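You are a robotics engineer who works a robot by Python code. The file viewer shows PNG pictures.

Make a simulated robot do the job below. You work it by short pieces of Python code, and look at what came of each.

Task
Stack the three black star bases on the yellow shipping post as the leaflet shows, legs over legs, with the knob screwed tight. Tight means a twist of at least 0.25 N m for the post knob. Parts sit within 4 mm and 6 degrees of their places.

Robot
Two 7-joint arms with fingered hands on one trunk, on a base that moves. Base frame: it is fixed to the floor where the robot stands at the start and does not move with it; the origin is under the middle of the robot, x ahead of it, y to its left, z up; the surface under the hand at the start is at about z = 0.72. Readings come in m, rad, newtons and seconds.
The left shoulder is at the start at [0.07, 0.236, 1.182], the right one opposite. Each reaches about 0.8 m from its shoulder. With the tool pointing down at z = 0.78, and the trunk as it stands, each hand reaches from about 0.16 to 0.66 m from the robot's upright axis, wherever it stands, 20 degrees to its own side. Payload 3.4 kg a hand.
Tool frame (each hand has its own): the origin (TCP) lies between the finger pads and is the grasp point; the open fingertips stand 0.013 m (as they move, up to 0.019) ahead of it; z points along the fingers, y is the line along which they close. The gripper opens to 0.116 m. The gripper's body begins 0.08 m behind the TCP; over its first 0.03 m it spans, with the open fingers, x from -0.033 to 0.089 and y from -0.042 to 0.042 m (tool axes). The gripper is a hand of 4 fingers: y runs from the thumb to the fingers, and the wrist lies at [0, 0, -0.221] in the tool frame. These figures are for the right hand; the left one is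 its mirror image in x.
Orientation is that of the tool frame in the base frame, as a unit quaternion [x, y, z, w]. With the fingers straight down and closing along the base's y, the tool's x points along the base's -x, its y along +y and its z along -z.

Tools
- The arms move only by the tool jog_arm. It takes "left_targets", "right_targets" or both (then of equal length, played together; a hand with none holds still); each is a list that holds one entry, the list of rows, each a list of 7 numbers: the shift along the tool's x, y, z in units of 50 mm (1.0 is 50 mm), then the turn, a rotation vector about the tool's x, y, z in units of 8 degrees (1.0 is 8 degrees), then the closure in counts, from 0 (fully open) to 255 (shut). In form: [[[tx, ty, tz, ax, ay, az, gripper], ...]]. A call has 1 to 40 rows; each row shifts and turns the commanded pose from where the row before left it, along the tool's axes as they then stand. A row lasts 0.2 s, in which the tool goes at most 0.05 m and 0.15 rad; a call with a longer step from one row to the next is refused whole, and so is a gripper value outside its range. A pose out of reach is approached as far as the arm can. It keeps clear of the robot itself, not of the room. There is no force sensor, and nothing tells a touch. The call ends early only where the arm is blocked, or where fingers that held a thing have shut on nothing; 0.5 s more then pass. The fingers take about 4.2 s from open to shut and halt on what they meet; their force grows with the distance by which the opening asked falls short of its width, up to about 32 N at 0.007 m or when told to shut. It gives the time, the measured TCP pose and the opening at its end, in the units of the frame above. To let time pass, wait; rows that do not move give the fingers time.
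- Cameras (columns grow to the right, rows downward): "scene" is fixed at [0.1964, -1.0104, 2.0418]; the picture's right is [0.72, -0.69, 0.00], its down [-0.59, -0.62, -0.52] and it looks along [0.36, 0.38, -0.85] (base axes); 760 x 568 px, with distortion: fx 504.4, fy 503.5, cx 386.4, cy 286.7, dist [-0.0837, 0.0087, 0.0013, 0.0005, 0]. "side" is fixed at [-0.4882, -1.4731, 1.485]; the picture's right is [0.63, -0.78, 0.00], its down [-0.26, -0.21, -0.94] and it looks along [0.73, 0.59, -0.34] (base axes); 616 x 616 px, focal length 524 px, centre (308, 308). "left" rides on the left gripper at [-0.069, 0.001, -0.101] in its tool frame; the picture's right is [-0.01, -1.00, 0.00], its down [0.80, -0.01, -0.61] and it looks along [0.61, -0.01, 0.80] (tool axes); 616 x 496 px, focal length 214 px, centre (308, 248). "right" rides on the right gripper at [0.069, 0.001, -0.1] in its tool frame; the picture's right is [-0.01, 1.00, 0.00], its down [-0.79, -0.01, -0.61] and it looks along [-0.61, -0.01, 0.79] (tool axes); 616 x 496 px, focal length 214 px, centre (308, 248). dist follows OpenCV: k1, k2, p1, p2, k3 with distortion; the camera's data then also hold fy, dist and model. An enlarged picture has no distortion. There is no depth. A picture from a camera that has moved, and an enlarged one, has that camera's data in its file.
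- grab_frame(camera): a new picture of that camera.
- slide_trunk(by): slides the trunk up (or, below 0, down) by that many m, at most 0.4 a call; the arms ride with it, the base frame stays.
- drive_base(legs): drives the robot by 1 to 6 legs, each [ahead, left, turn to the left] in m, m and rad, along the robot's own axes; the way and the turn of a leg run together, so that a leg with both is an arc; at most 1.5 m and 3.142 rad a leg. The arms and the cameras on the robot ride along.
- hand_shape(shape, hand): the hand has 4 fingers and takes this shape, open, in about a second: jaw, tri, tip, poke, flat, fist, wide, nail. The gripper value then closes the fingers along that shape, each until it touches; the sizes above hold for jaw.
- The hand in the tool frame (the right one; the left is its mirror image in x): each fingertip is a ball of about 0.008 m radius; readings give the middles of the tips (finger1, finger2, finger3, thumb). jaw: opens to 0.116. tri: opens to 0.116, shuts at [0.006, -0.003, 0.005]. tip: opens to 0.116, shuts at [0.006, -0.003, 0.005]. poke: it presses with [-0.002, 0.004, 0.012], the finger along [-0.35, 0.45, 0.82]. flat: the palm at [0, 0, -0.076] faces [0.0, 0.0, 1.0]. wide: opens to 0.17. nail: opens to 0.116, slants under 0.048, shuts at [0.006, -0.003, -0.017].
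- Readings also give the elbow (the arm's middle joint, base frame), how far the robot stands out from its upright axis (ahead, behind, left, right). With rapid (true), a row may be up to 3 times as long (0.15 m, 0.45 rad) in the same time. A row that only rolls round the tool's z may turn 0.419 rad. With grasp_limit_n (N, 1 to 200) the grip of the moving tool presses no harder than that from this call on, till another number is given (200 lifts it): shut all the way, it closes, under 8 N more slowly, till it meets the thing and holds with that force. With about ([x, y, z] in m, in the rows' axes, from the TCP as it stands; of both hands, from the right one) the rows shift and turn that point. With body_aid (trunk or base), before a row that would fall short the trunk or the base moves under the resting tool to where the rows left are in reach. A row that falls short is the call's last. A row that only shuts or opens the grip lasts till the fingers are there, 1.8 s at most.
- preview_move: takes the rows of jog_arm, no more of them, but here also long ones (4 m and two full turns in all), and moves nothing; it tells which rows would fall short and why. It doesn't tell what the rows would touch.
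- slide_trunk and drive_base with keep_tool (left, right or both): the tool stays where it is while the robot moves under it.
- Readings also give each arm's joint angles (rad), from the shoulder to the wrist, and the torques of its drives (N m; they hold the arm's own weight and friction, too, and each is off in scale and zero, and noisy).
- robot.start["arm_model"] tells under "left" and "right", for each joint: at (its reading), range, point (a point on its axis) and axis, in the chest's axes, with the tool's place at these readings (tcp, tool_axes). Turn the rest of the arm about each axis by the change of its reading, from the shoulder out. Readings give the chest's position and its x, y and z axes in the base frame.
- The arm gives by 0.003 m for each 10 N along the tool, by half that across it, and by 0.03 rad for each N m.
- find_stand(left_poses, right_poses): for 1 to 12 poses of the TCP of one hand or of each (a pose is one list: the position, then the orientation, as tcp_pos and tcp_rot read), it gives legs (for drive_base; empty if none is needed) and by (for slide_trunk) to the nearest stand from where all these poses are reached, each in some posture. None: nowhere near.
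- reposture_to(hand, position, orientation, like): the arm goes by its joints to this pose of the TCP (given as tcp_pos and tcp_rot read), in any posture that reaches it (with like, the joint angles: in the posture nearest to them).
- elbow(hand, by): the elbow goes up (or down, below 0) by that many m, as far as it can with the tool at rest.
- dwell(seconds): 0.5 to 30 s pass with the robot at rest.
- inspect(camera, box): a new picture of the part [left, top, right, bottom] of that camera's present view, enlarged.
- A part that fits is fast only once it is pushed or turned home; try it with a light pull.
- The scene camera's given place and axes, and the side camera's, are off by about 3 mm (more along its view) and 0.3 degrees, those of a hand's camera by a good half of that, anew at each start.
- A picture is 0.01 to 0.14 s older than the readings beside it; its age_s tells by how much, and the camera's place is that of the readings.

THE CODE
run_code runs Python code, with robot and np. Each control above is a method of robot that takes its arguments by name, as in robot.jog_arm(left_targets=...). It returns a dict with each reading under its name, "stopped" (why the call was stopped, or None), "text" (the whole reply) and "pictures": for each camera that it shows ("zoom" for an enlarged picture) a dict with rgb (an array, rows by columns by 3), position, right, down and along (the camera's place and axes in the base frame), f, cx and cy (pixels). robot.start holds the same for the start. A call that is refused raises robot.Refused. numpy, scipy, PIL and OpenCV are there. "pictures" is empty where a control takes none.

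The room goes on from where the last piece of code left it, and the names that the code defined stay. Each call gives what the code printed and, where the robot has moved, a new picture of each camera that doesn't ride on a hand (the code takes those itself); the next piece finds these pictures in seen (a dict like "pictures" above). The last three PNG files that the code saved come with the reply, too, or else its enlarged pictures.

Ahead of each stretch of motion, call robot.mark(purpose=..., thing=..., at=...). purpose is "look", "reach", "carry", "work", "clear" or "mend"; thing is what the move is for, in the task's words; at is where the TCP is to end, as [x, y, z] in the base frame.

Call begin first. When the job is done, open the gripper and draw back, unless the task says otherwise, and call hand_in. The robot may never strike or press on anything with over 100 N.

Request:
begin()

```text
The code runs in /workdir/runs/start0.
t: 0.0
left_tcp_pos: [0.4073, 0.3501, 1.1152]
left_tcp_rot: [-0.001, 1.0, 0.0, -0.001]
left_finger_gap: 0.1159
left_shape: jaw
left_fingertips: [[-0.0189, 0.066, 0.0043], [0.019, 0.0658, 0.0052], [0.0196, -0.0657, 0.0052], [-0.0195, -0.0661, 0.0056]]
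left_joint angles: [2.119, 1.3, -1.703, 1.885, -1.302, 1.899, -0.949]
left_joint torques: [7.91, -4.22, 7.09, -0.58, 0.03, -0.15, -0.01]
left_elbow: [0.1577, 0.4896, 1.2313]
right_tcp_pos: [0.3221, -0.3491, 1.1048]
right_tcp_rot: [0.0, 1.0, 0.0, 0.0]
right_finger_gap: 0.1161
right_shape: jaw
right_fingertips: [[0.0185, 0.065, 0.0054], [-0.0188, 0.0662, 0.0049], [-0.019, -0.0663, 0.0054], [0.0188, -0.0661, 0.005]]
right_joint angles: [0.834, 1.56, -0.302, 2.218, -1.237, 1.991, 2.295]
right_joint torques: [5.15, 4.47, 3.56, -1.09, -0.01, 0.0, -0.01]
right_elbow: [0.0955, -0.5077, 1.1949]
trunk travel left (down, up): [-0.689, 0.251]
robot x, y, heading: [0.0001, -0.0036, 0.001]
stands out: [0.503, 0.263, 0.557, 0.574]
chest position: [0.0031, -0.0009, 1.1822]
chest axes: [[1.0, 0.0, -0.0017], [0.0, 1.0, 0.0001], [0.0017, -0.0001, 1.0]]
at 0 s; pictures: scene, side
```

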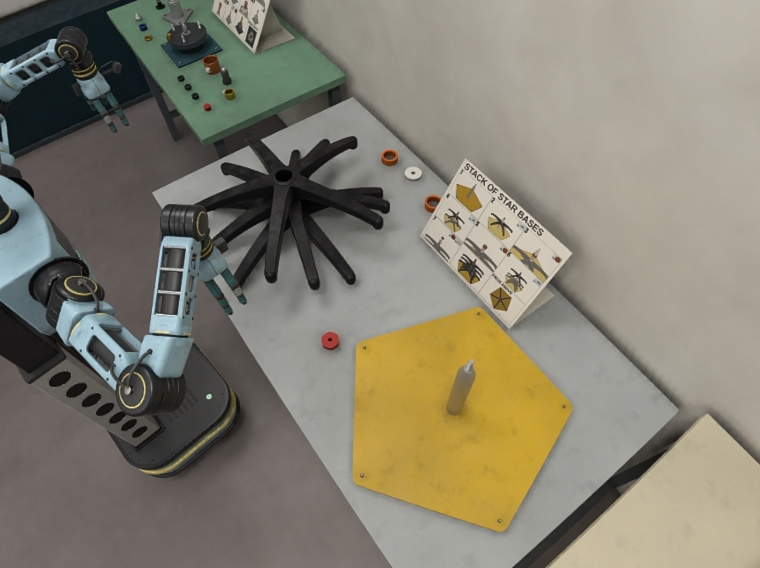

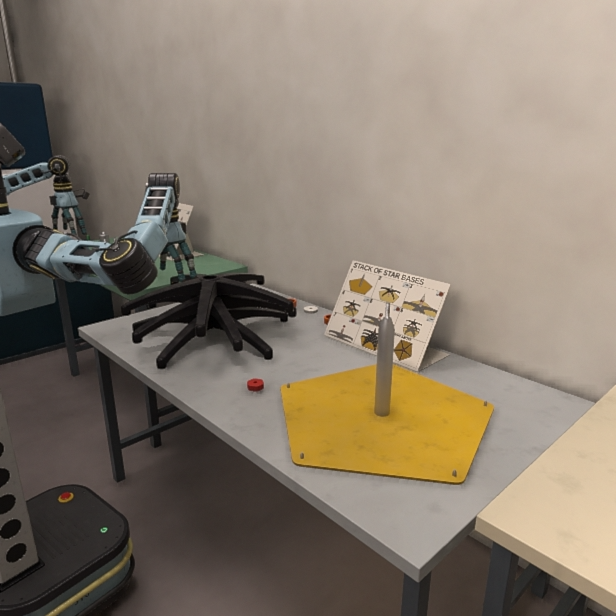

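```python
from PIL import Image
def save(p,name):
    Image.fromarray(p['rgb']).save(name)
def zoom(cam,box,name):
    r=robot.inspect(camera=cam,box=box)
    p=r['pictures']['zoom']; save(p,name); return p
z1=zoom('scene',[410,150,590,335],'z1.png')
z2=zoom('side',[315,250,460,380],'z2.png')
z3=zoom('scene',[190,120,450,320],'z3.png')
print({k:v for k,v in z1.items() if k!='rgb'}, z1['rgb'].shape)
print(robot.start.keys())
print(robot.start['arm_model'])
```

```text
{'position': array([ 0.1964, -1.0104,  2.0418]), 'right': array([ 0.722 , -0.6919,  0.    ]), 'down': array([-0.5912, -0.617 , -0.5193]), 'along': array([ 0.3593,  0.375 , -0.8546]), 'f': 1517.2, 'cx': 31.8, 'cy': 420.9, 'age_s': 0.099} (568, 760, 3)
dict_keys(['stopped', 'text', 't', 'left_tcp_pos', 'left_tcp_rot', 'left_finger_gap', 'left_shape', 'left_fingertips', 'left_joint angles', 'left_joint torques', 'left_elbow', 'right_tcp_pos', 'right_tcp_rot', 'right_finger_gap', 'right_shape', 'right_fingertips', 'right_joint angles', 'right_joint torques', 'right_elbow', 'trunk travel left (down, up)', 'robot x, y, heading', 'stands out', 'chest position', 'chest axes', 'pictures', 'arm_model'])
{'left': {'at': [2.11866, 1.30062, -1.70274, 1.88461, -1.30219, 1.89944, -0.95033], 'range': [[-1.15192, 2.96706], [-0.40143, 2.56563], [-2.56563, 2.56563], [0.03491, 2.51327], [-2.86234, 2.86234], [-2.00713, 2.00713], [-3.00197, 3.00197]], 'point': [[0.0679, 0.1693, 0.0002], [0.0679, 0.2362, 0.0002], [0.0866, 0.3152, 0.0116], [0.1555, 0.4922, 0.0494], [0.2443, 0.4628, 0.0882], [0.4032, 0.3495, 0.1553], [0.4034, 0.3494, 0.1003]], 'axis': [[0.0, -1.0, 0.0001], [-0.5224, 0.0, 0.8527], [-0.2275, -0.9637, -0.1393], [0.4098, 0.035, -0.9115], [-0.77, 0.549, -0.3251], [0.5803, 0.8144, 0.001], [-0.0025, 0.0006, 1.0]], 'slides':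 [False, False, False, False, False, False, False], 'tcp': [0.4038, 0.3493, -0.0661], 'tool_axes': [[-1.0, -0.0014, -0.0025], [-0.0014, 1.0, -0.0006], [0.0025, -0.0006, -1.0]]}, 'right': {'at': [0.83392, 1.55998, -0.30264, 2.21814, -1.23674, 1.99142, 2.29546], 'range': [[-1.15192, 2.96706], [-0.40143, 2.56563], [-2.56563, 2.56563], [0.03491, 2.51327], [-2.86234, 2.86234], [-2.00713, 2.00713], [-3.00197, 3.00197]], 'point': [[0.0679, -0.1691, 0.0002], [0.0679, -0.236, 0.0002], [0.0686, -0.3181, -0.0004], [0.0948, -0.5094, 0.0128], [0.1762, -0.4734, 0.0612], [0.317, -0.3484, 0.1457], [0.3171, -0.3484, 0.0907]], 'axis': [[0.0, -1.0, 0.0001], [-0.6707, 0.0, -0.7417], [0.0081, -0.9999, -0.0072], [-0.508, -0.0103, 0.8613], [0.6822, 0.6056, 0.4096], [-0.6633, 0.7483, -0.0016], [0.0022, -0.0003, -1.0]], 'slides': [False, False, False, False, False, False, False], 'tcp': [0.3175, -0.3485, -0.0757], 'tool_axes': [[-1.0, -0.0007, -0.0022], [-0.0007, 1.0, -0.0003], [0.0022, -0.0003, -1.0]]}}
at 0 s; pictures: z1.png, z2.png, z3.png
```

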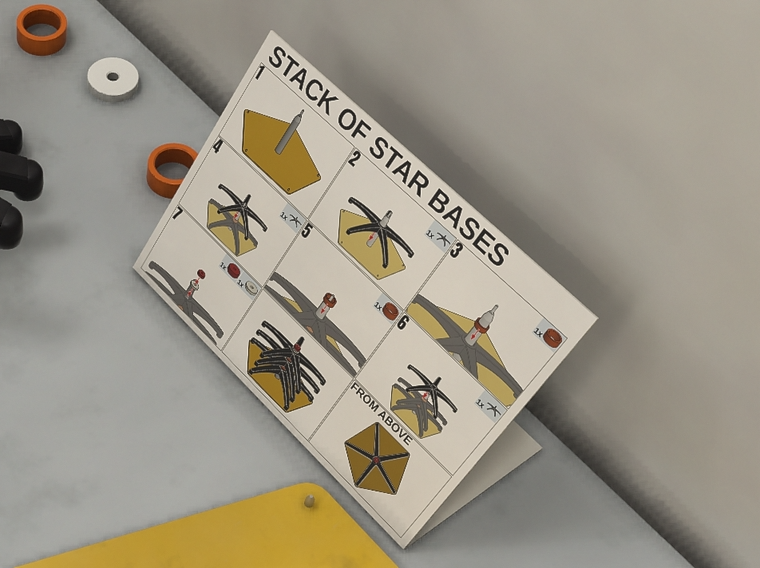

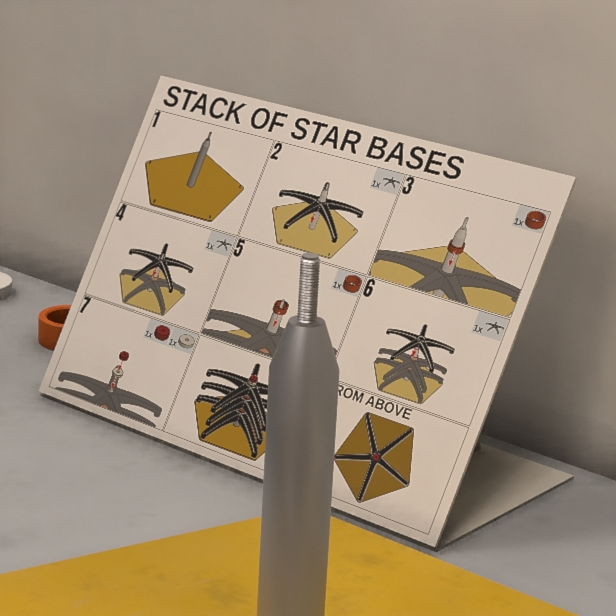

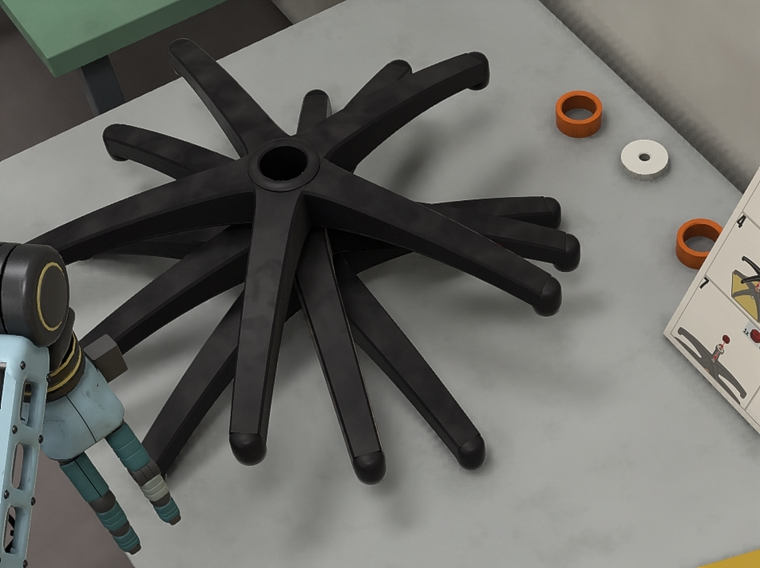

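```python
z1=zoom('scene',[440,170,540,250],'z1.png')
z2=zoom('scene',[415,215,505,295],'z2.png')
z3=zoom('scene',[475,235,575,325],'z3.png')
```

```text
at 0 s; pictures: z1.png, z2.png, z3.png
```

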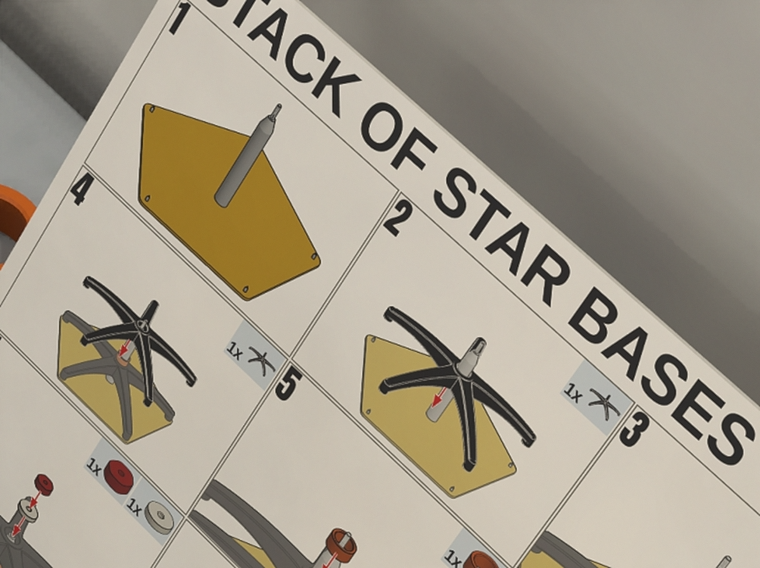

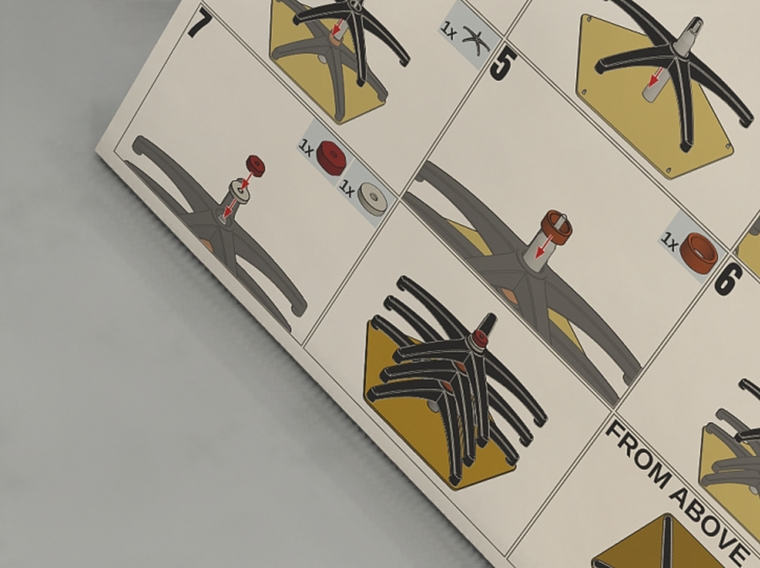

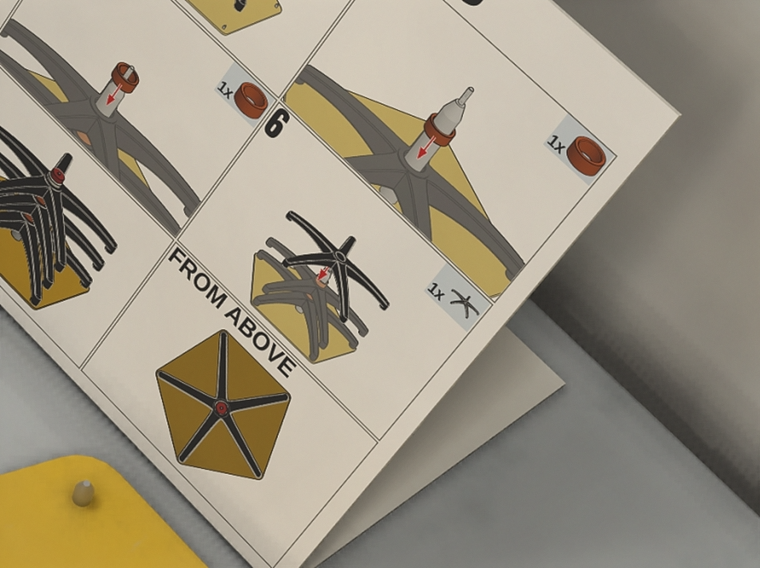

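```python
import cv2
from scipy.spatial.transform import Rotation as Rot
np.set_printoptions(precision=4,suppress=True,linewidth=150)
def ray(p,u,v):
    f=p['f']; fy=p.get('fy',f)
    if 'dist' in p and p['dist'] is not None:
        K=np.array([[f,0,p['cx']],[0,fy,p['cy']],[0,0,1.]])
        x,y=cv2.undistortPoints(np.array([[[u,v]]],float),K,np.array(p['dist'],float))[0,0]
    else:
        x=(u-p['cx'])/f; y=(v-p['cy'])/fy
    d=x*np.array(p['right'])+y*np.array(p['down'])+np.array(p['along'])
    return np.array(p['position'],float), d/np.linalg.norm(d)
def proj(p,X):
    X=np.atleast_2d(X)-np.array(p['position'])
    c=np.stack([X@np.array(p['right']),X@np.array(p['down']),X@np.array(p['along'])],1)
    f=p['f']; fy=p.get('fy',f)
    if 'dist' in p and p['dist'] is not None:
        K=np.array([[f,0,p['cx']],[0,fy,p['cy']],[0,0,1.]])
        return cv2.projectPoints(c,np.zeros(3),np.zeros(3),K,np.array(p['dist'],float))[0][:,0,:]
    return np.stack([p['cx']+f*c[:,0]/c[:,2],p['cy']+fy*c[:,1]/c[:,2]],1)
def onz(p,u,v,z):
    o,d=ray(p,u,v); return o+d*(z-o[2])/d[2]
def tri(*obs):
    A=np.zeros((3,3)); b=np.zeros(3); R=[]
    for p,u,v in obs:
        o,d=ray(p,u,v); M=np.eye(3)-np.outer(d,d); A+=M; b+=M@o; R.append((o,M))
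    X=np.linalg.solve(A,b)
    return X,[round(float(np.linalg.norm(M@(X-o))),4) for o,M in R]
S0=robot.start['pictures']
print({k:v for k,v in S0['scene'].items() if k!='rgb'})
print({k:v for k,v in S0['side'].items() if k!='rgb'})
pa=zoom('scene',[340,295,590,545],'z1.png')
pb=zoom('side',[270,280,505,500],'z2.png')
pc=zoom('side',[110,230,340,410],'z3.png')
```

```text
{'position': array([ 0.1964, -1.0104,  2.0418]), 'right': array([ 0.722 , -0.6919,  0.    ]), 'down': array([-0.5912, -0.617 , -0.5193]), 'along': array([ 0.3593,  0.375 , -0.8546]), 'f': 504.4, 'cx': 386.4, 'cy': 286.7, 'fy': 503.5, 'dist': array([-0.0837,  0.0087,  0.0013,  0.0005,  0.    ]), 'model': 'radial', 'age_s': 0.099}
{'position': array([-0.4882, -1.4731,  1.485 ]), 'right': array([ 0.6307, -0.776 ,  0.    ]), 'down': array([-0.2631, -0.2138, -0.9408]), 'along': array([ 0.7301,  0.5934, -0.339 ]), 'f': 523.6, 'cx': 308.0, 'cy': 308.0, 'age_s': 0.052}
at 0 s; pictures: z1.png, z2.png, z3.png
```

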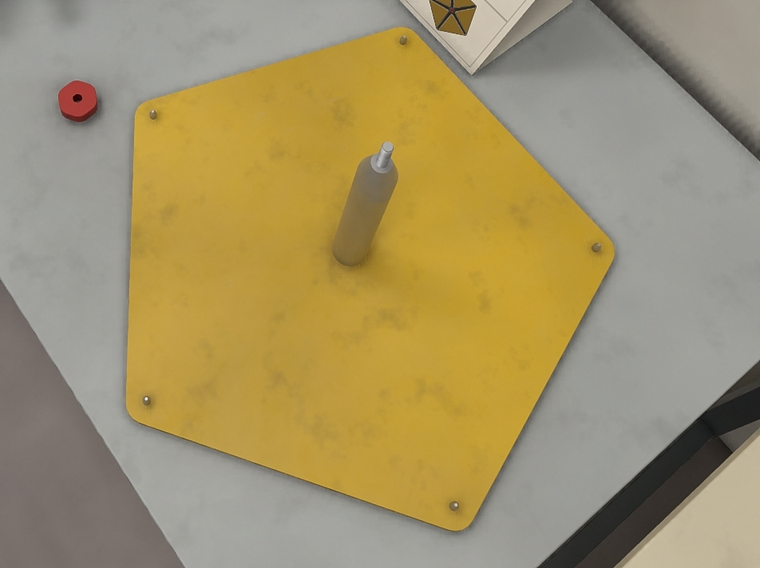

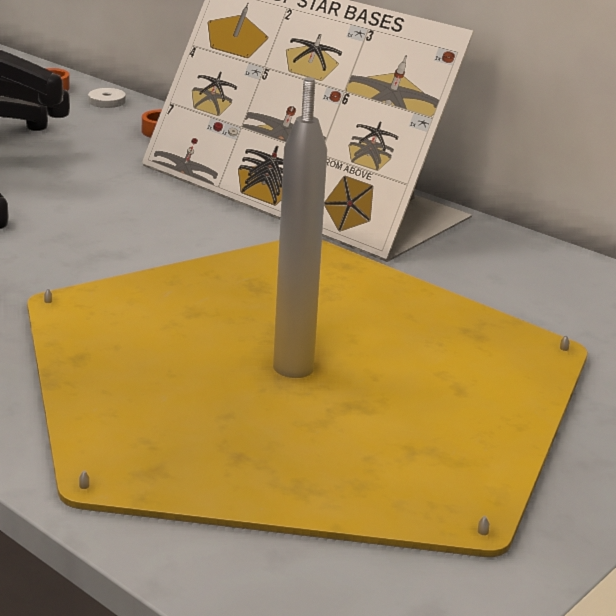

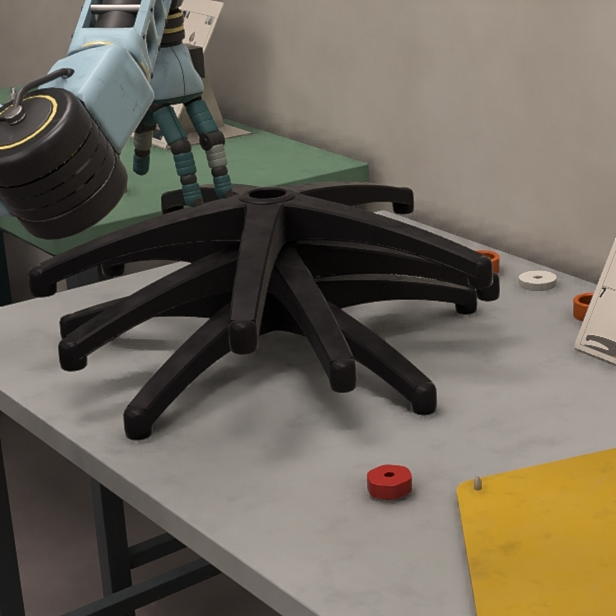

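```python
pd_=zoom('scene',[190,120,450,320],'z3.png')
print('posttop',tri((pa,388,146),(pb,309,80)))
print('shoulder',tri((pa,382,164),(pb,307,121)))
pins=[((154,111),(48,289)),((146,399),(84,472)),((455,505),(484,517)),((598,245),(565,336))]
for a,b in pins: print('pin',tri((pa,*a),(pb,*b)))
print('knob',tri((pa,77,98),(pc,389,474)))
print('hub',tri((pd_,283,163),(pc,266,194)))
print('washer',tri((pd_,645,157),(pc,537,277)))
for a,b in [((248,445),(244,335)),((546,292),(481,268)),((476,65),(404,196)),((369,465),(343,370)),((471,451),(424,394))]:
    print('tip',tri((pd_,*a),(pc,*b)))
```

```text
posttop (array([ 0.6189, -0.8338,  1.0437]), [0.0018, 0.0018])
shoulder (array([ 0.6177, -0.8349,  1.0016]), [0.0017, 0.0017])
pin (array([ 0.5663, -0.5382,  0.7385]), [0.0011, 0.0011])
pin (array([ 0.3219, -0.7933,  0.738 ]), [0.0024, 0.0024])
pin (array([ 0.4882, -1.1032,  0.7389]), [0.003, 0.003])
pin (array([ 0.8337, -1.0399,  0.7393]), [0.0024, 0.0024])
knob (array([ 0.5073, -0.456 ,  0.7381]), [0.0019, 0.0019])
hub (array([ 0.7066, -0.0382,  0.9433]), [0.0005, 0.0005])
washer (array([ 1.1466, -0.1577,  0.7271]), [0.0003, 0.0003])
tip (array([ 0.4857, -0.2451,  0.86  ]), [0.0016, 0.0016])
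tip (array([ 0.8331, -0.3121,  0.8631]), [0.0021, 0.0021])
tip (array([ 1.0084, -0.0025,  0.8643]), [0.0014, 0.0014])
tip (array([ 0.5751, -0.3156,  0.8041]), [0.0014, 0.0014])
tip (array([ 0.6868, -0.3429,  0.7404]), [0.001, 0.001])
at 0 s; pictures: z3.png
```

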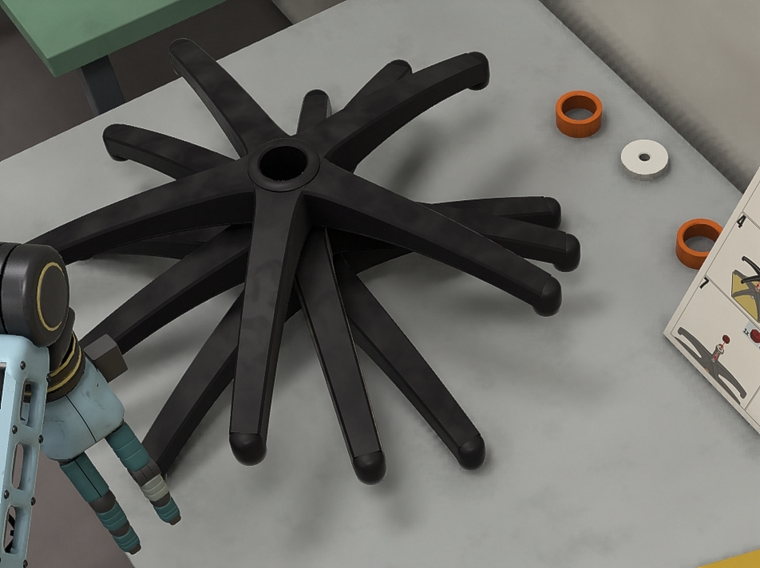

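```python
sc=S0['scene']; sd=S0['side']
print('corner FL',tri((sc,153,192),(sd,79,327)))
for n,uv in [('c1',(153,192)),('c2',(353,98)),('c3',(679,411)),('edge',(391,567)),('green1',(205,138)),('green2',(347,76)),('green3',(108,12)),('beige',(708,414)),('beige2',(551,567))]:
    print(n,onz(sc,*uv,0.715))
print('c4',onz(sd,420,573,0.715), onz(sd,79,327,0.715))
print('ring1',onz(pd_,579,104,0.742),'ring2',onz(z1 if False else pd_,701,233,0.742))
for n,uv in [('leaf bl',(420,235)),('leaf br',(510,329)),('leaf back',(554,294))]: print(n,onz(sc,*uv,0.715))
print('leaf tl',tri((sc,466,158),(sd,353,261)),'tr',tri((sc,572,252),(sd,451,284)))
print('green led',tri((sc,209,397),(sd,104,530)))
a=zoom('scene',[0,160,300,490],'z1.png')
b=zoom('side',[0,100,260,616],'z2.png')
c=zoom('scene',[60,0,420,260],'z3.png')
```

```text
corner FL (array([0.4274, 0.4319, 0.7167]), [0.0003, 0.0003])
c1 [0.4275 0.4341 0.715 ]
c2 [1.2774 0.3138 0.715 ]
c3 [ 1.059  -1.2751  0.715 ]
edge [ 0.2295 -0.9912  0.715 ]
green1 [0.7146 0.5386 0.715 ]
green2 [1.3559 0.4405 0.715 ]
green3 [0.8647 1.7079 0.715 ]
beige [ 1.1109 -1.3395  0.715 ]
beige2 [ 0.4986 -1.2561  0.715 ]
c4 [ 0.2031 -1.1716  0.715 ] [0.4295 0.4358 0.715 ]
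ring1 [ 1.1403 -0.0425  0.742 ] ring2 [ 1.0956 -0.3023  0.742 ]
leaf bl [ 0.9719 -0.3607  0.715 ]
leaf br [ 0.916  -0.7851  0.715 ]
leaf back [ 1.1087 -0.804   0.715 ]
leaf tl (array([ 1.1218, -0.3847,  0.9777]), [0.0005, 0.0005]) tr (array([ 1.0658, -0.8048,  0.9812]), [0.0031, 0.0031])
green led (array([ 0.1423, -0.1085,  0.2356]), [0.0015, 0.0015])
at 0 s; pictures: z1.png, z2.png, z3.png
```

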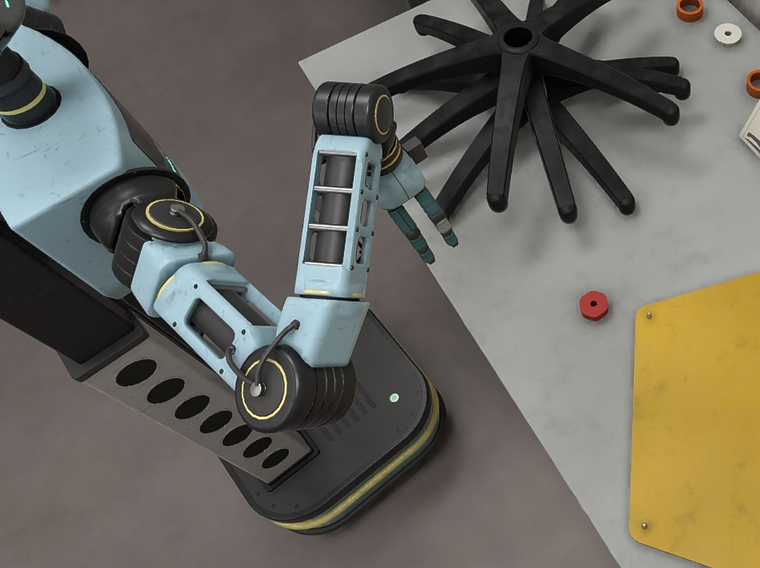

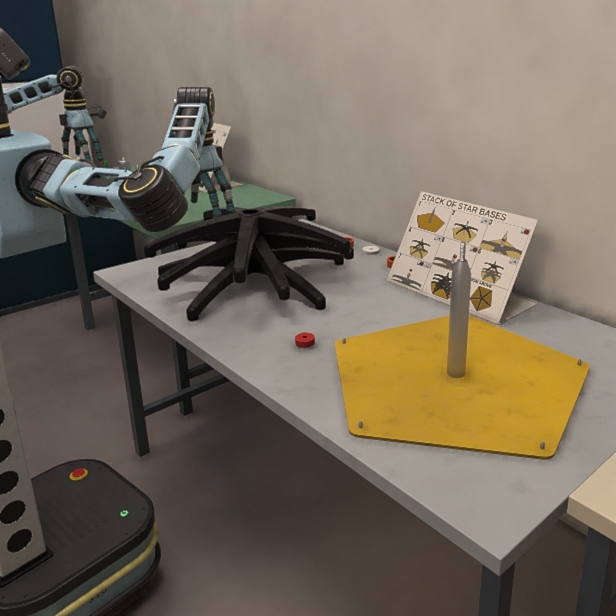

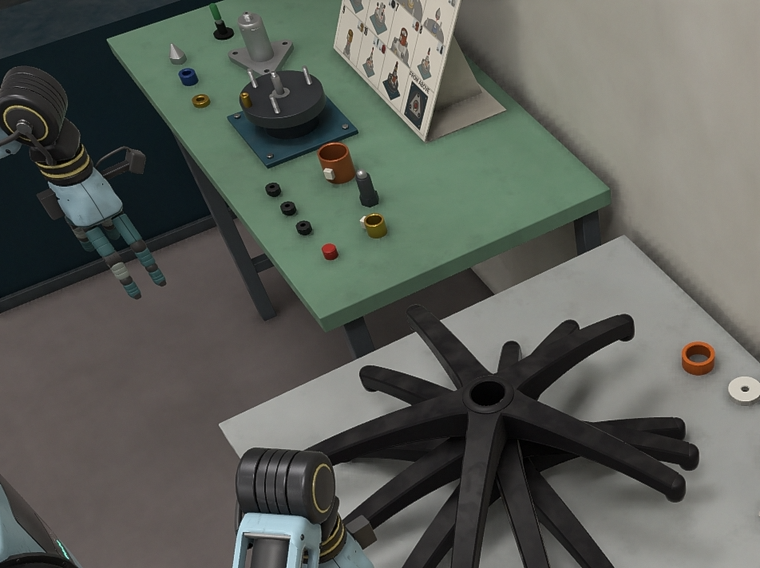

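```python
def grab(cam,name=None):
    p=robot.grab_frame(camera=cam)['pictures'][cam]
    if name: save(p,name)
    return p
hl=grab('left','z1.png'); hr=grab('right','z2.png')
print({k:v for k,v in hr.items() if k!='rgb'})
```

```text
{'position': array([ 0.2531, -0.35  ,  1.2062]), 'right': array([0.0066, 1.    , 0.0003]), 'down': array([ 0.7961, -0.0055,  0.6051]), 'along': array([ 0.6051, -0.0037, -0.7961]), 'f': 214.0, 'cx': 308.0, 'cy': 248.0, 'age_s': 0.035}
at 0 s; pictures: z1.png, z2.png
```

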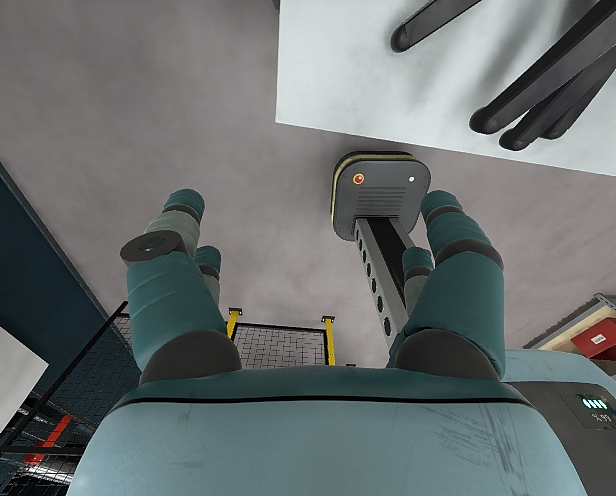

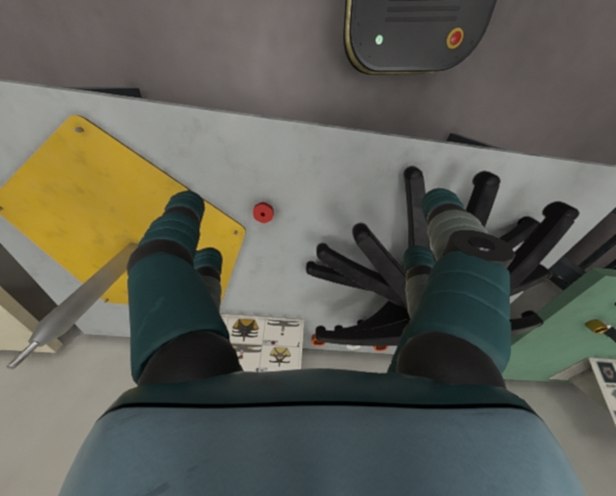

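```python
from PIL import ImageDraw
SZ={'scene':(760,568),'side':(616,616),'left':(616,496),'right':(616,496)}
def zat(cam,X,mag=6,name=None,base=None):
    if base is None:
        base=S0[cam] if cam in S0 else grab(cam)
    u,v=proj(base,X)[0]; W,H=SZ[cam]; w=W/mag/2; h=H/mag/2
    u=min(max(u,w),W-w); v=min(max(v,h),H-h)
    p=robot.inspect(camera=cam,box=[int(round(u-w)),int(round(v-h)),int(round(u+w)),int(round(v+h))])['pictures']['zoom']
    if name: save(p,name)
    return p
def crop(p,X,half,scale):
    u,v=proj(p,X)[0]; u0=int(round(u-half)); v0=int(round(v-half))
    im=Image.fromarray(p['rgb']).crop((u0,v0,u0+2*half,v0+2*half)).resize((int(2*half*scale),)*2,Image.BICUBIC)
    q=dict(p); q['rgb']=np.array(im); q['f']=p['f']*scale
    if 'fy' in q: q['fy']=p['fy']*scale
    q['cx']=(p['cx']-u0)*scale; q['cy']=(p['cy']-v0)*scale
    return q
def sheet(ps,name,cols=3,gamma=1.0):
    h=max(p['rgb'].shape[0] for p in ps); w=max(p['rgb'].shape[1] for p in ps)
    rows=(len(ps)+cols-1)//cols
    A=np.zeros((rows*h,cols*w,3),np.uint8)
    for i,p in enumerate(ps):
        r=p['rgb']
        if gamma!=1: r=(255*(r/255.)**gamma).astype(np.uint8)
        A[(i//cols)*h:(i//cols)*h+r.shape[0],(i%cols)*w:(i%cols)*w+r.shape[1]]=r
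    Image.fromarray(A).save(name)
P={'post':[0.618,-0.834,1.01],'knob':[0.5073,-0.456,0.73],'ring1':[1.1403,-0.0425,0.735],'ring2':[1.0956,-0.3023,0.735],'washer':[1.1466,-0.1577,0.725],'hub':[0.7066,-0.0382,0.9433]}
Z={}
for k,X in P.items():
    for c in ('scene','side'):
        Z[k,c]=zat(c,X)
C={}
for c in ('scene','side'):
    for k,X in P.items():
        C[k,c]=crop(Z[k,c],X,100,2)
    sheet([C[k,c] for k in P],'s_%s.png'%c,gamma=0.75)
print(Z['post','scene']['f'],Z['post','side']['f'])
```

```text
2967.2 3131.7
at 0 s; pictures: s_scene.png, s_side.png
```

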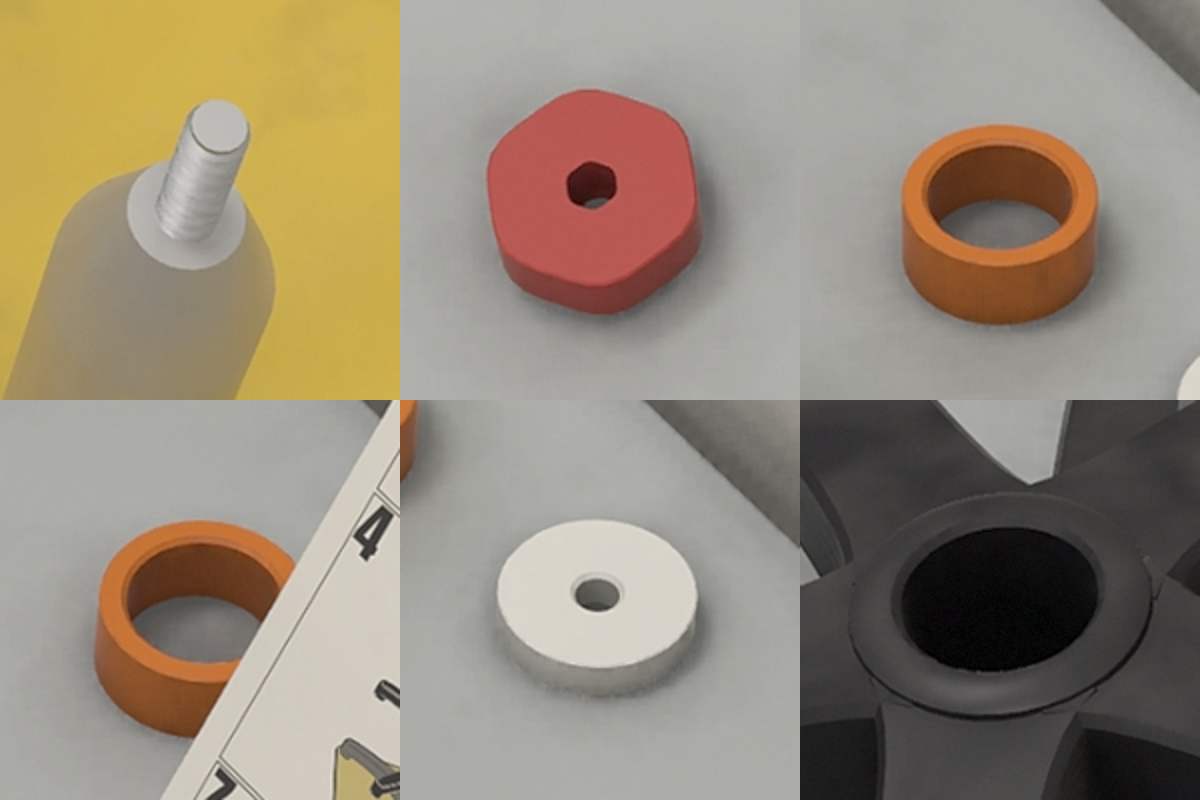

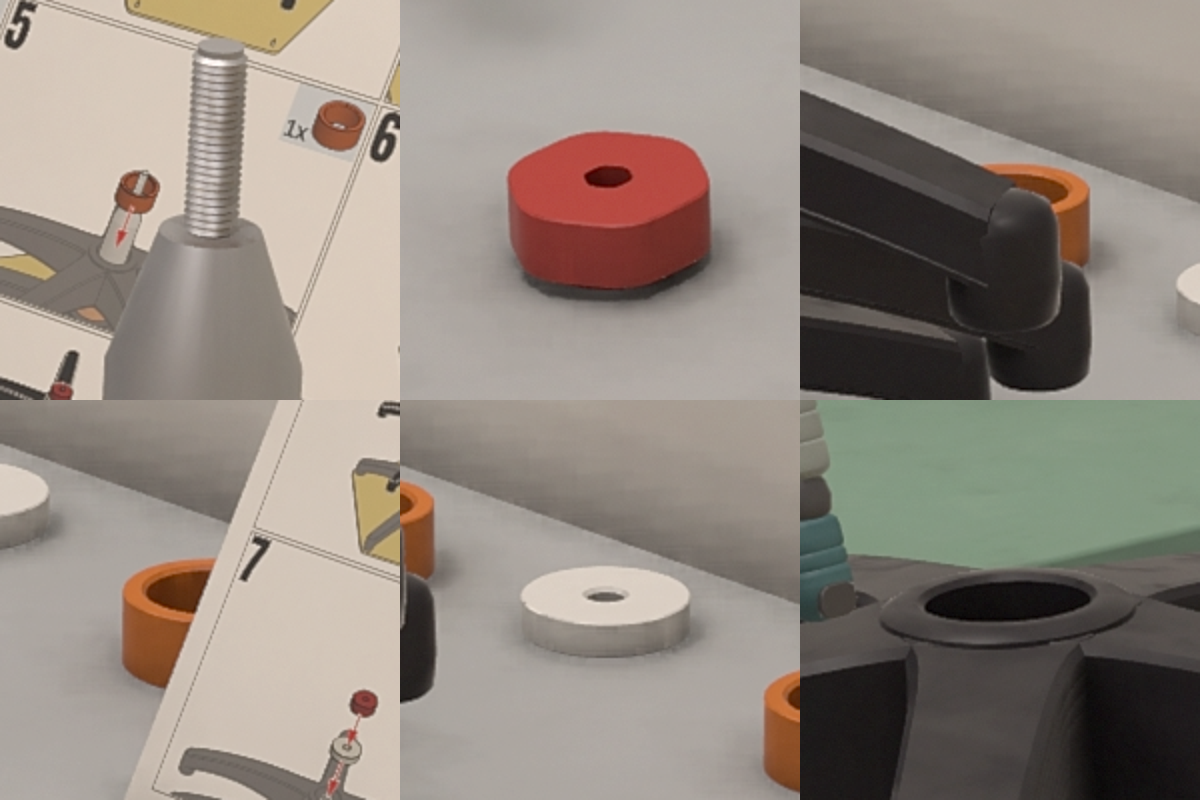

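```python
PINS=[[0.5663,-0.5382,0.7385],[0.3219,-0.7933,0.738],[0.4882,-1.1032,0.7389],[0.8337,-1.0399,0.7393],[0.883,-0.692,0.7393]]
Q={'pin%d'%i:p for i,p in enumerate(PINS)}
Q['corner']=[0.4274,0.4319,0.7167]
for c in ('scene','side'):
    for k,X in Q.items():
        Z[k,c]=zat(c,X); C[k,c]=crop(Z[k,c],X,50,4)
    sheet([C[k,c] for k in Q],'s_%s.png'%c,gamma=0.75)
L=[('pin0','right',PINS[0]),('pin1','right',PINS[1]),('knob','right',P['knob']),('post','right',[0.6189,-0.8338,1.0437]),('pin2','right',PINS[2]),('corner','left',Q['corner'])]
for k,c,X in L:
    Z[k,c]=zat(c,X); C[k,c]=crop(Z[k,c],X,100,2)
sheet([C[k,c] for k,c,X in L],'s_h.png',gamma=0.75)
```

```text
at 0 s; pictures: s_scene.png, s_side.png, s_h.png
```

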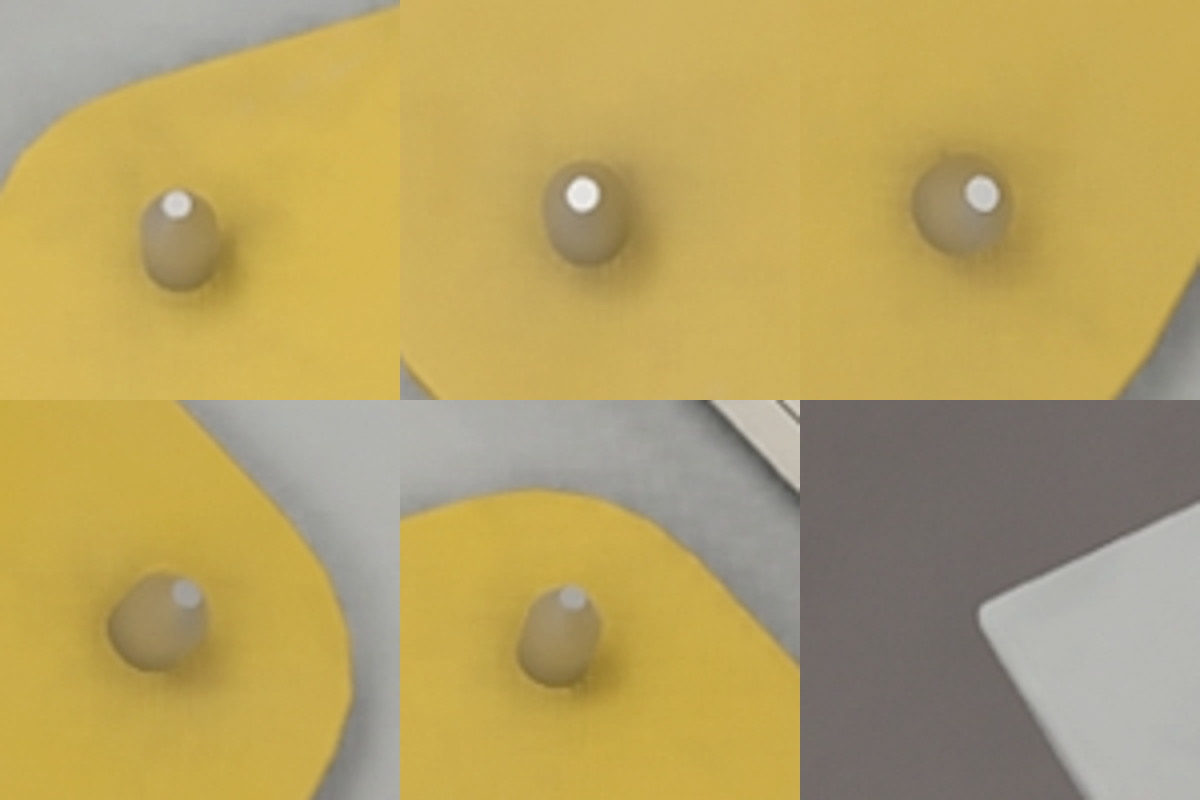

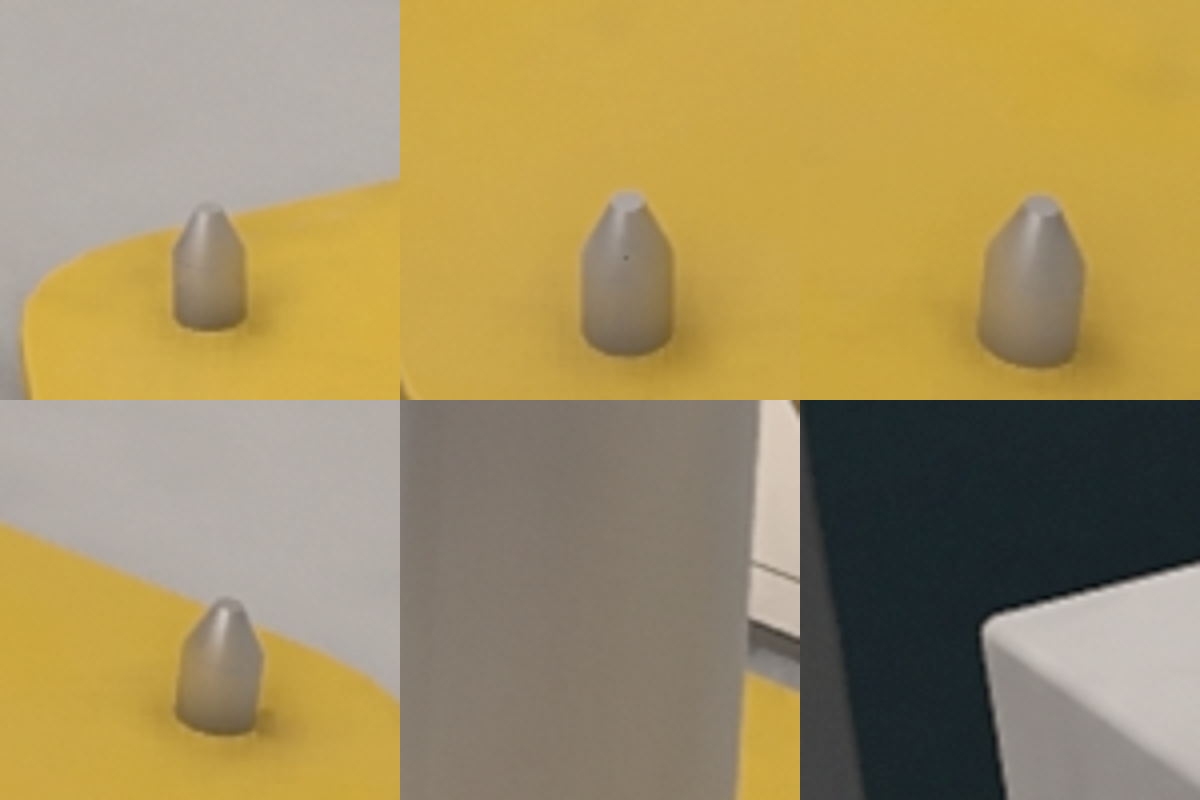

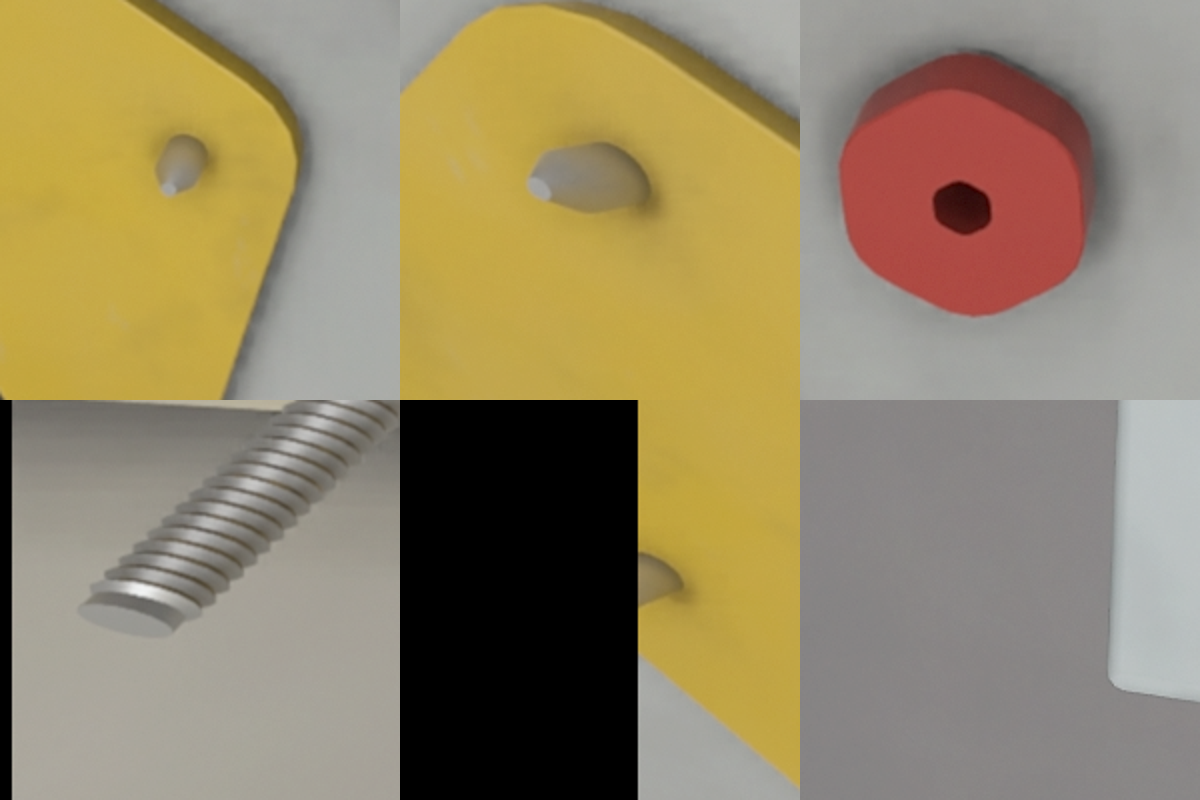

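```python
from scipy.optimize import least_squares
OBS=[]  # (feature, cam, shot, picture, u, v)
def ob(k,c,u,v,pk=None,shot=0,p=None):
    p=C[pk or k,c] if p is None else p
    OBS.append((k,c,shot,{kk:vv for kk,vv in p.items() if kk!='rgb'},u,v))
ob('post','scene',220,125); ob('post','side',220,48); ob('post','right',127,220)
ob('knob','scene',192,185); ob('knob','side',208,177); ob('knob','right',162,208)
ob('washer','scene',197,193); ob('washer','side',206,194)
ob('hub','scene',199,194); ob('hub','side',208,197)
ob('pin0','scene',177,204); ob('pin1','scene',183,194); ob('pin2','scene',182,194); ob('pin3','scene',186,194); ob('pin4','scene',172,198)
ob('pin0','side',208,209); ob('pin1','side',228,201); ob('pin2','side',240,205); ob('pin3','side',227,204)
ob('pin0','right',169,189); ob('pin1','right',139,188)
ob('corner','scene',180,209); ob('corner','side',184,221); ob('corner','left',313,286)
CAMS=['scene','side','left','right']
CORR={c:np.zeros(6) for c in CAMS}
def fix(p,c,corr=None,extra=None):
    e=CORR[c] if corr is None else corr
    if extra is not None: e=e+extra
    M=np.stack([p['right'],p['down'],p['along']],1)
    q=dict(p); q['position']=np.array(p['position'])+M@e[:3]
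    M2=M@Rot.from_rotvec(e[3:]).as_matrix()
    q['right'],q['down'],q['along']=M2[:,0],M2[:,1],M2[:,2]
    return q
FREE={'knob':P['knob'],'washer':P['washer'],'hub':P['hub'],'corner':Q['corner']}
def bundle(verbose=True):
    global PLATE,PTS
    shots=sorted({(c,s) for k,c,s,p,u,v in OBS if c in('left','right')})
    fk=list(FREE)
    x0=np.concatenate([np.zeros(24),[0.618,-0.834,np.radians(100),0.3,0.739,1.044],np.concatenate([FREE[k] for k in fk]),np.zeros(6*len(shots))])
    def unpack(x):
        corr={c:x[6*i:6*i+6] for i,c in enumerate(CAMS)}
        pl=x[24:30]; pts={k:x[30+3*i:33+3*i] for i,k in enumerate(fk)}
        for i in range(5):
            a=pl[2]+i*2*np.pi/5; pts['pin%d'%i]=np.array([pl[0]+pl[3]*np.cos(a),pl[1]+pl[3]*np.sin(a),pl[4]])
        pts['post']=np.array([pl[0],pl[1],pl[5]])
        o=30+3*len(fk); ex={s:x[o+6*i:o+6*i+6] for i,s in enumerate(shots)}
        return corr,pl,pts,ex
    def res(x,show=False):
        corr,pl,pts,ex=unpack(x); r=[]
        for k,c,s,p,u,v in OBS:
            q=fix(p,c,corr[c],ex.get((c,s)))
            o,d=ray(q,u,v); w=pts[k]-o; e=w-d*(w@d)
            sg=0.001 if k.startswith(('corner','hub')) else 0.0003
            r+=list(e/sg)
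            if show: print(k,c,s,np.round(e*1000,2))
        for c in CAMS:
            sg=np.array([.003,.003,.006,.0052,.0052,.0052])*(1 if c in('scene','side') else 0.55)
            r+=list(corr[c]/sg)
        for s in shots: r+=list(ex[s]/np.array([.0008]*3+[.0015]*3))
        return np.array(r)
    sol=least_squares(res,x0,x_scale=0.001)
    corr,pl,pts,ex=unpack(sol.x)
    if verbose: res(sol.x,True)
    CORR.update(corr); PLATE=pl; PTS=pts
    cov=np.linalg.inv(sol.jac.T@sol.jac)
    print('cost',sol.cost); [print(c,CORR[c]) for c in CAMS]; print('plate',pl,np.degrees(pl[2]),'sd',np.sqrt(np.diag(cov))[24:30]); print({k:pts[k] for k in fk}); print(ex)
bundle()
```

```text
post scene 0 [-0.03 -0.06 -0.02]
post side 0 [0.01 0.02 0.05]
post right 0 [ 0.02  0.03 -0.03]
knob scene 0 [-0.11  0.1   0.01]
knob side 0 [ 0.07 -0.09 -0.04]
knob right 0 [ 0.04 -0.    0.02]
washer scene 0 [ 0.07 -0.1  -0.01]
washer side 0 [-0.07  0.1   0.01]
hub scene 0 [-0.03  0.03  0.01]
hub side 0 [ 0.03 -0.03 -0.01]
pin0 scene 0 [-0.04 -0.03 -0.02]
pin1 scene 0 [ 0.   -0.01 -0.  ]
pin2 scene 0 [ 0.03  0.1  -0.  ]
pin3 scene 0 [0.08 0.06 0.04]
pin4 scene 0 [ 0.04 -0.06  0.  ]
pin0 side 0 [ 0.01 -0.    0.01]
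pin1 side 0 [-0.09  0.08 -0.03]
pin2 side 0 [0.04 0.   0.05]
pin3 side 0 [-0.01 -0.07 -0.05]
pin0 right 0 [-0.01 -0.05  0.01]
pin1 right 0 [-0.05 -0.   -0.01]
corner scene 0 [-0.53  0.03 -0.06]
corner side 0 [ 0.55 -0.25  0.03]
corner left 0 [-0.02  0.22  0.03]
cost 2.3499389242305093
scene [-0.0001  0.0012  0.0003 -0.0026  0.0003 -0.0044]
side [-0.0006 -0.0007  0.0029  0.0006 -0.001  -0.0012]
left [-0.0006  0.0001 -0.0002 -0.0001 -0.0008 -0.0005]
right [-0.0007  0.0001  0.0005  0.0006 -0.0012  0.0005]
plate [ 0.6138 -0.8363  1.7547  0.2977  0.7443  1.0481] 100.53513130686335 sd [0.0019 0.0021 0.0017 0.0008 0.0027 0.0023]
{'knob': array([ 0.5017, -0.4627,  0.7434]), 'washer': array([ 1.1338, -0.1666,  0.7353]), 'hub': array([ 0.6983, -0.049 ,  0.9498]), 'corner': array([0.4158, 0.4151, 0.7222])}
{('left', 0): array([-0.0001,  0.    , -0.    , -0.    , -0.0002, -0.0001]), ('right', 0): array([-0.0002,  0.    ,  0.    ,  0.0002, -0.0003,  0.0001])}
at 0 s; pictures: none, as the robot has not moved
```

```python
def gam(p,g=0.55):
    q=dict(p); q['rgb']=(255*(p['rgb']/255.)**g).astype(np.uint8); return q
def up(p,s):
    q=dict(p); h,w=p['rgb'].shape[:2]
    q['rgb']=np.array(Image.fromarray(p['rgb']).resize((int(w*s),int(h*s)),Image.BICUBIC)); q['f']=p['f']*s; q['cx']=p['cx']*s; q['cy']=p['cy']*s
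    if 'fy' in q: q['fy']=p['fy']*s
    return q
def zf(cam,X,mag=6): return fix(zat(cam,X,mag),cam)
A1=up(gam(zf('scene',[0.70,-0.08,0.85],3)),1.6); save(A1,'z1.png')
A2=up(gam(zf('side',[0.55,-0.03,0.86],5)),1.8); save(A2,'z2.png')
A3=up(gam(zf('side',[0.76,-0.18,0.86],5)),1.8); save(A3,'z3.png')
```

```text
at 0 s; pictures: z1.png, z2.png, z3.png
```

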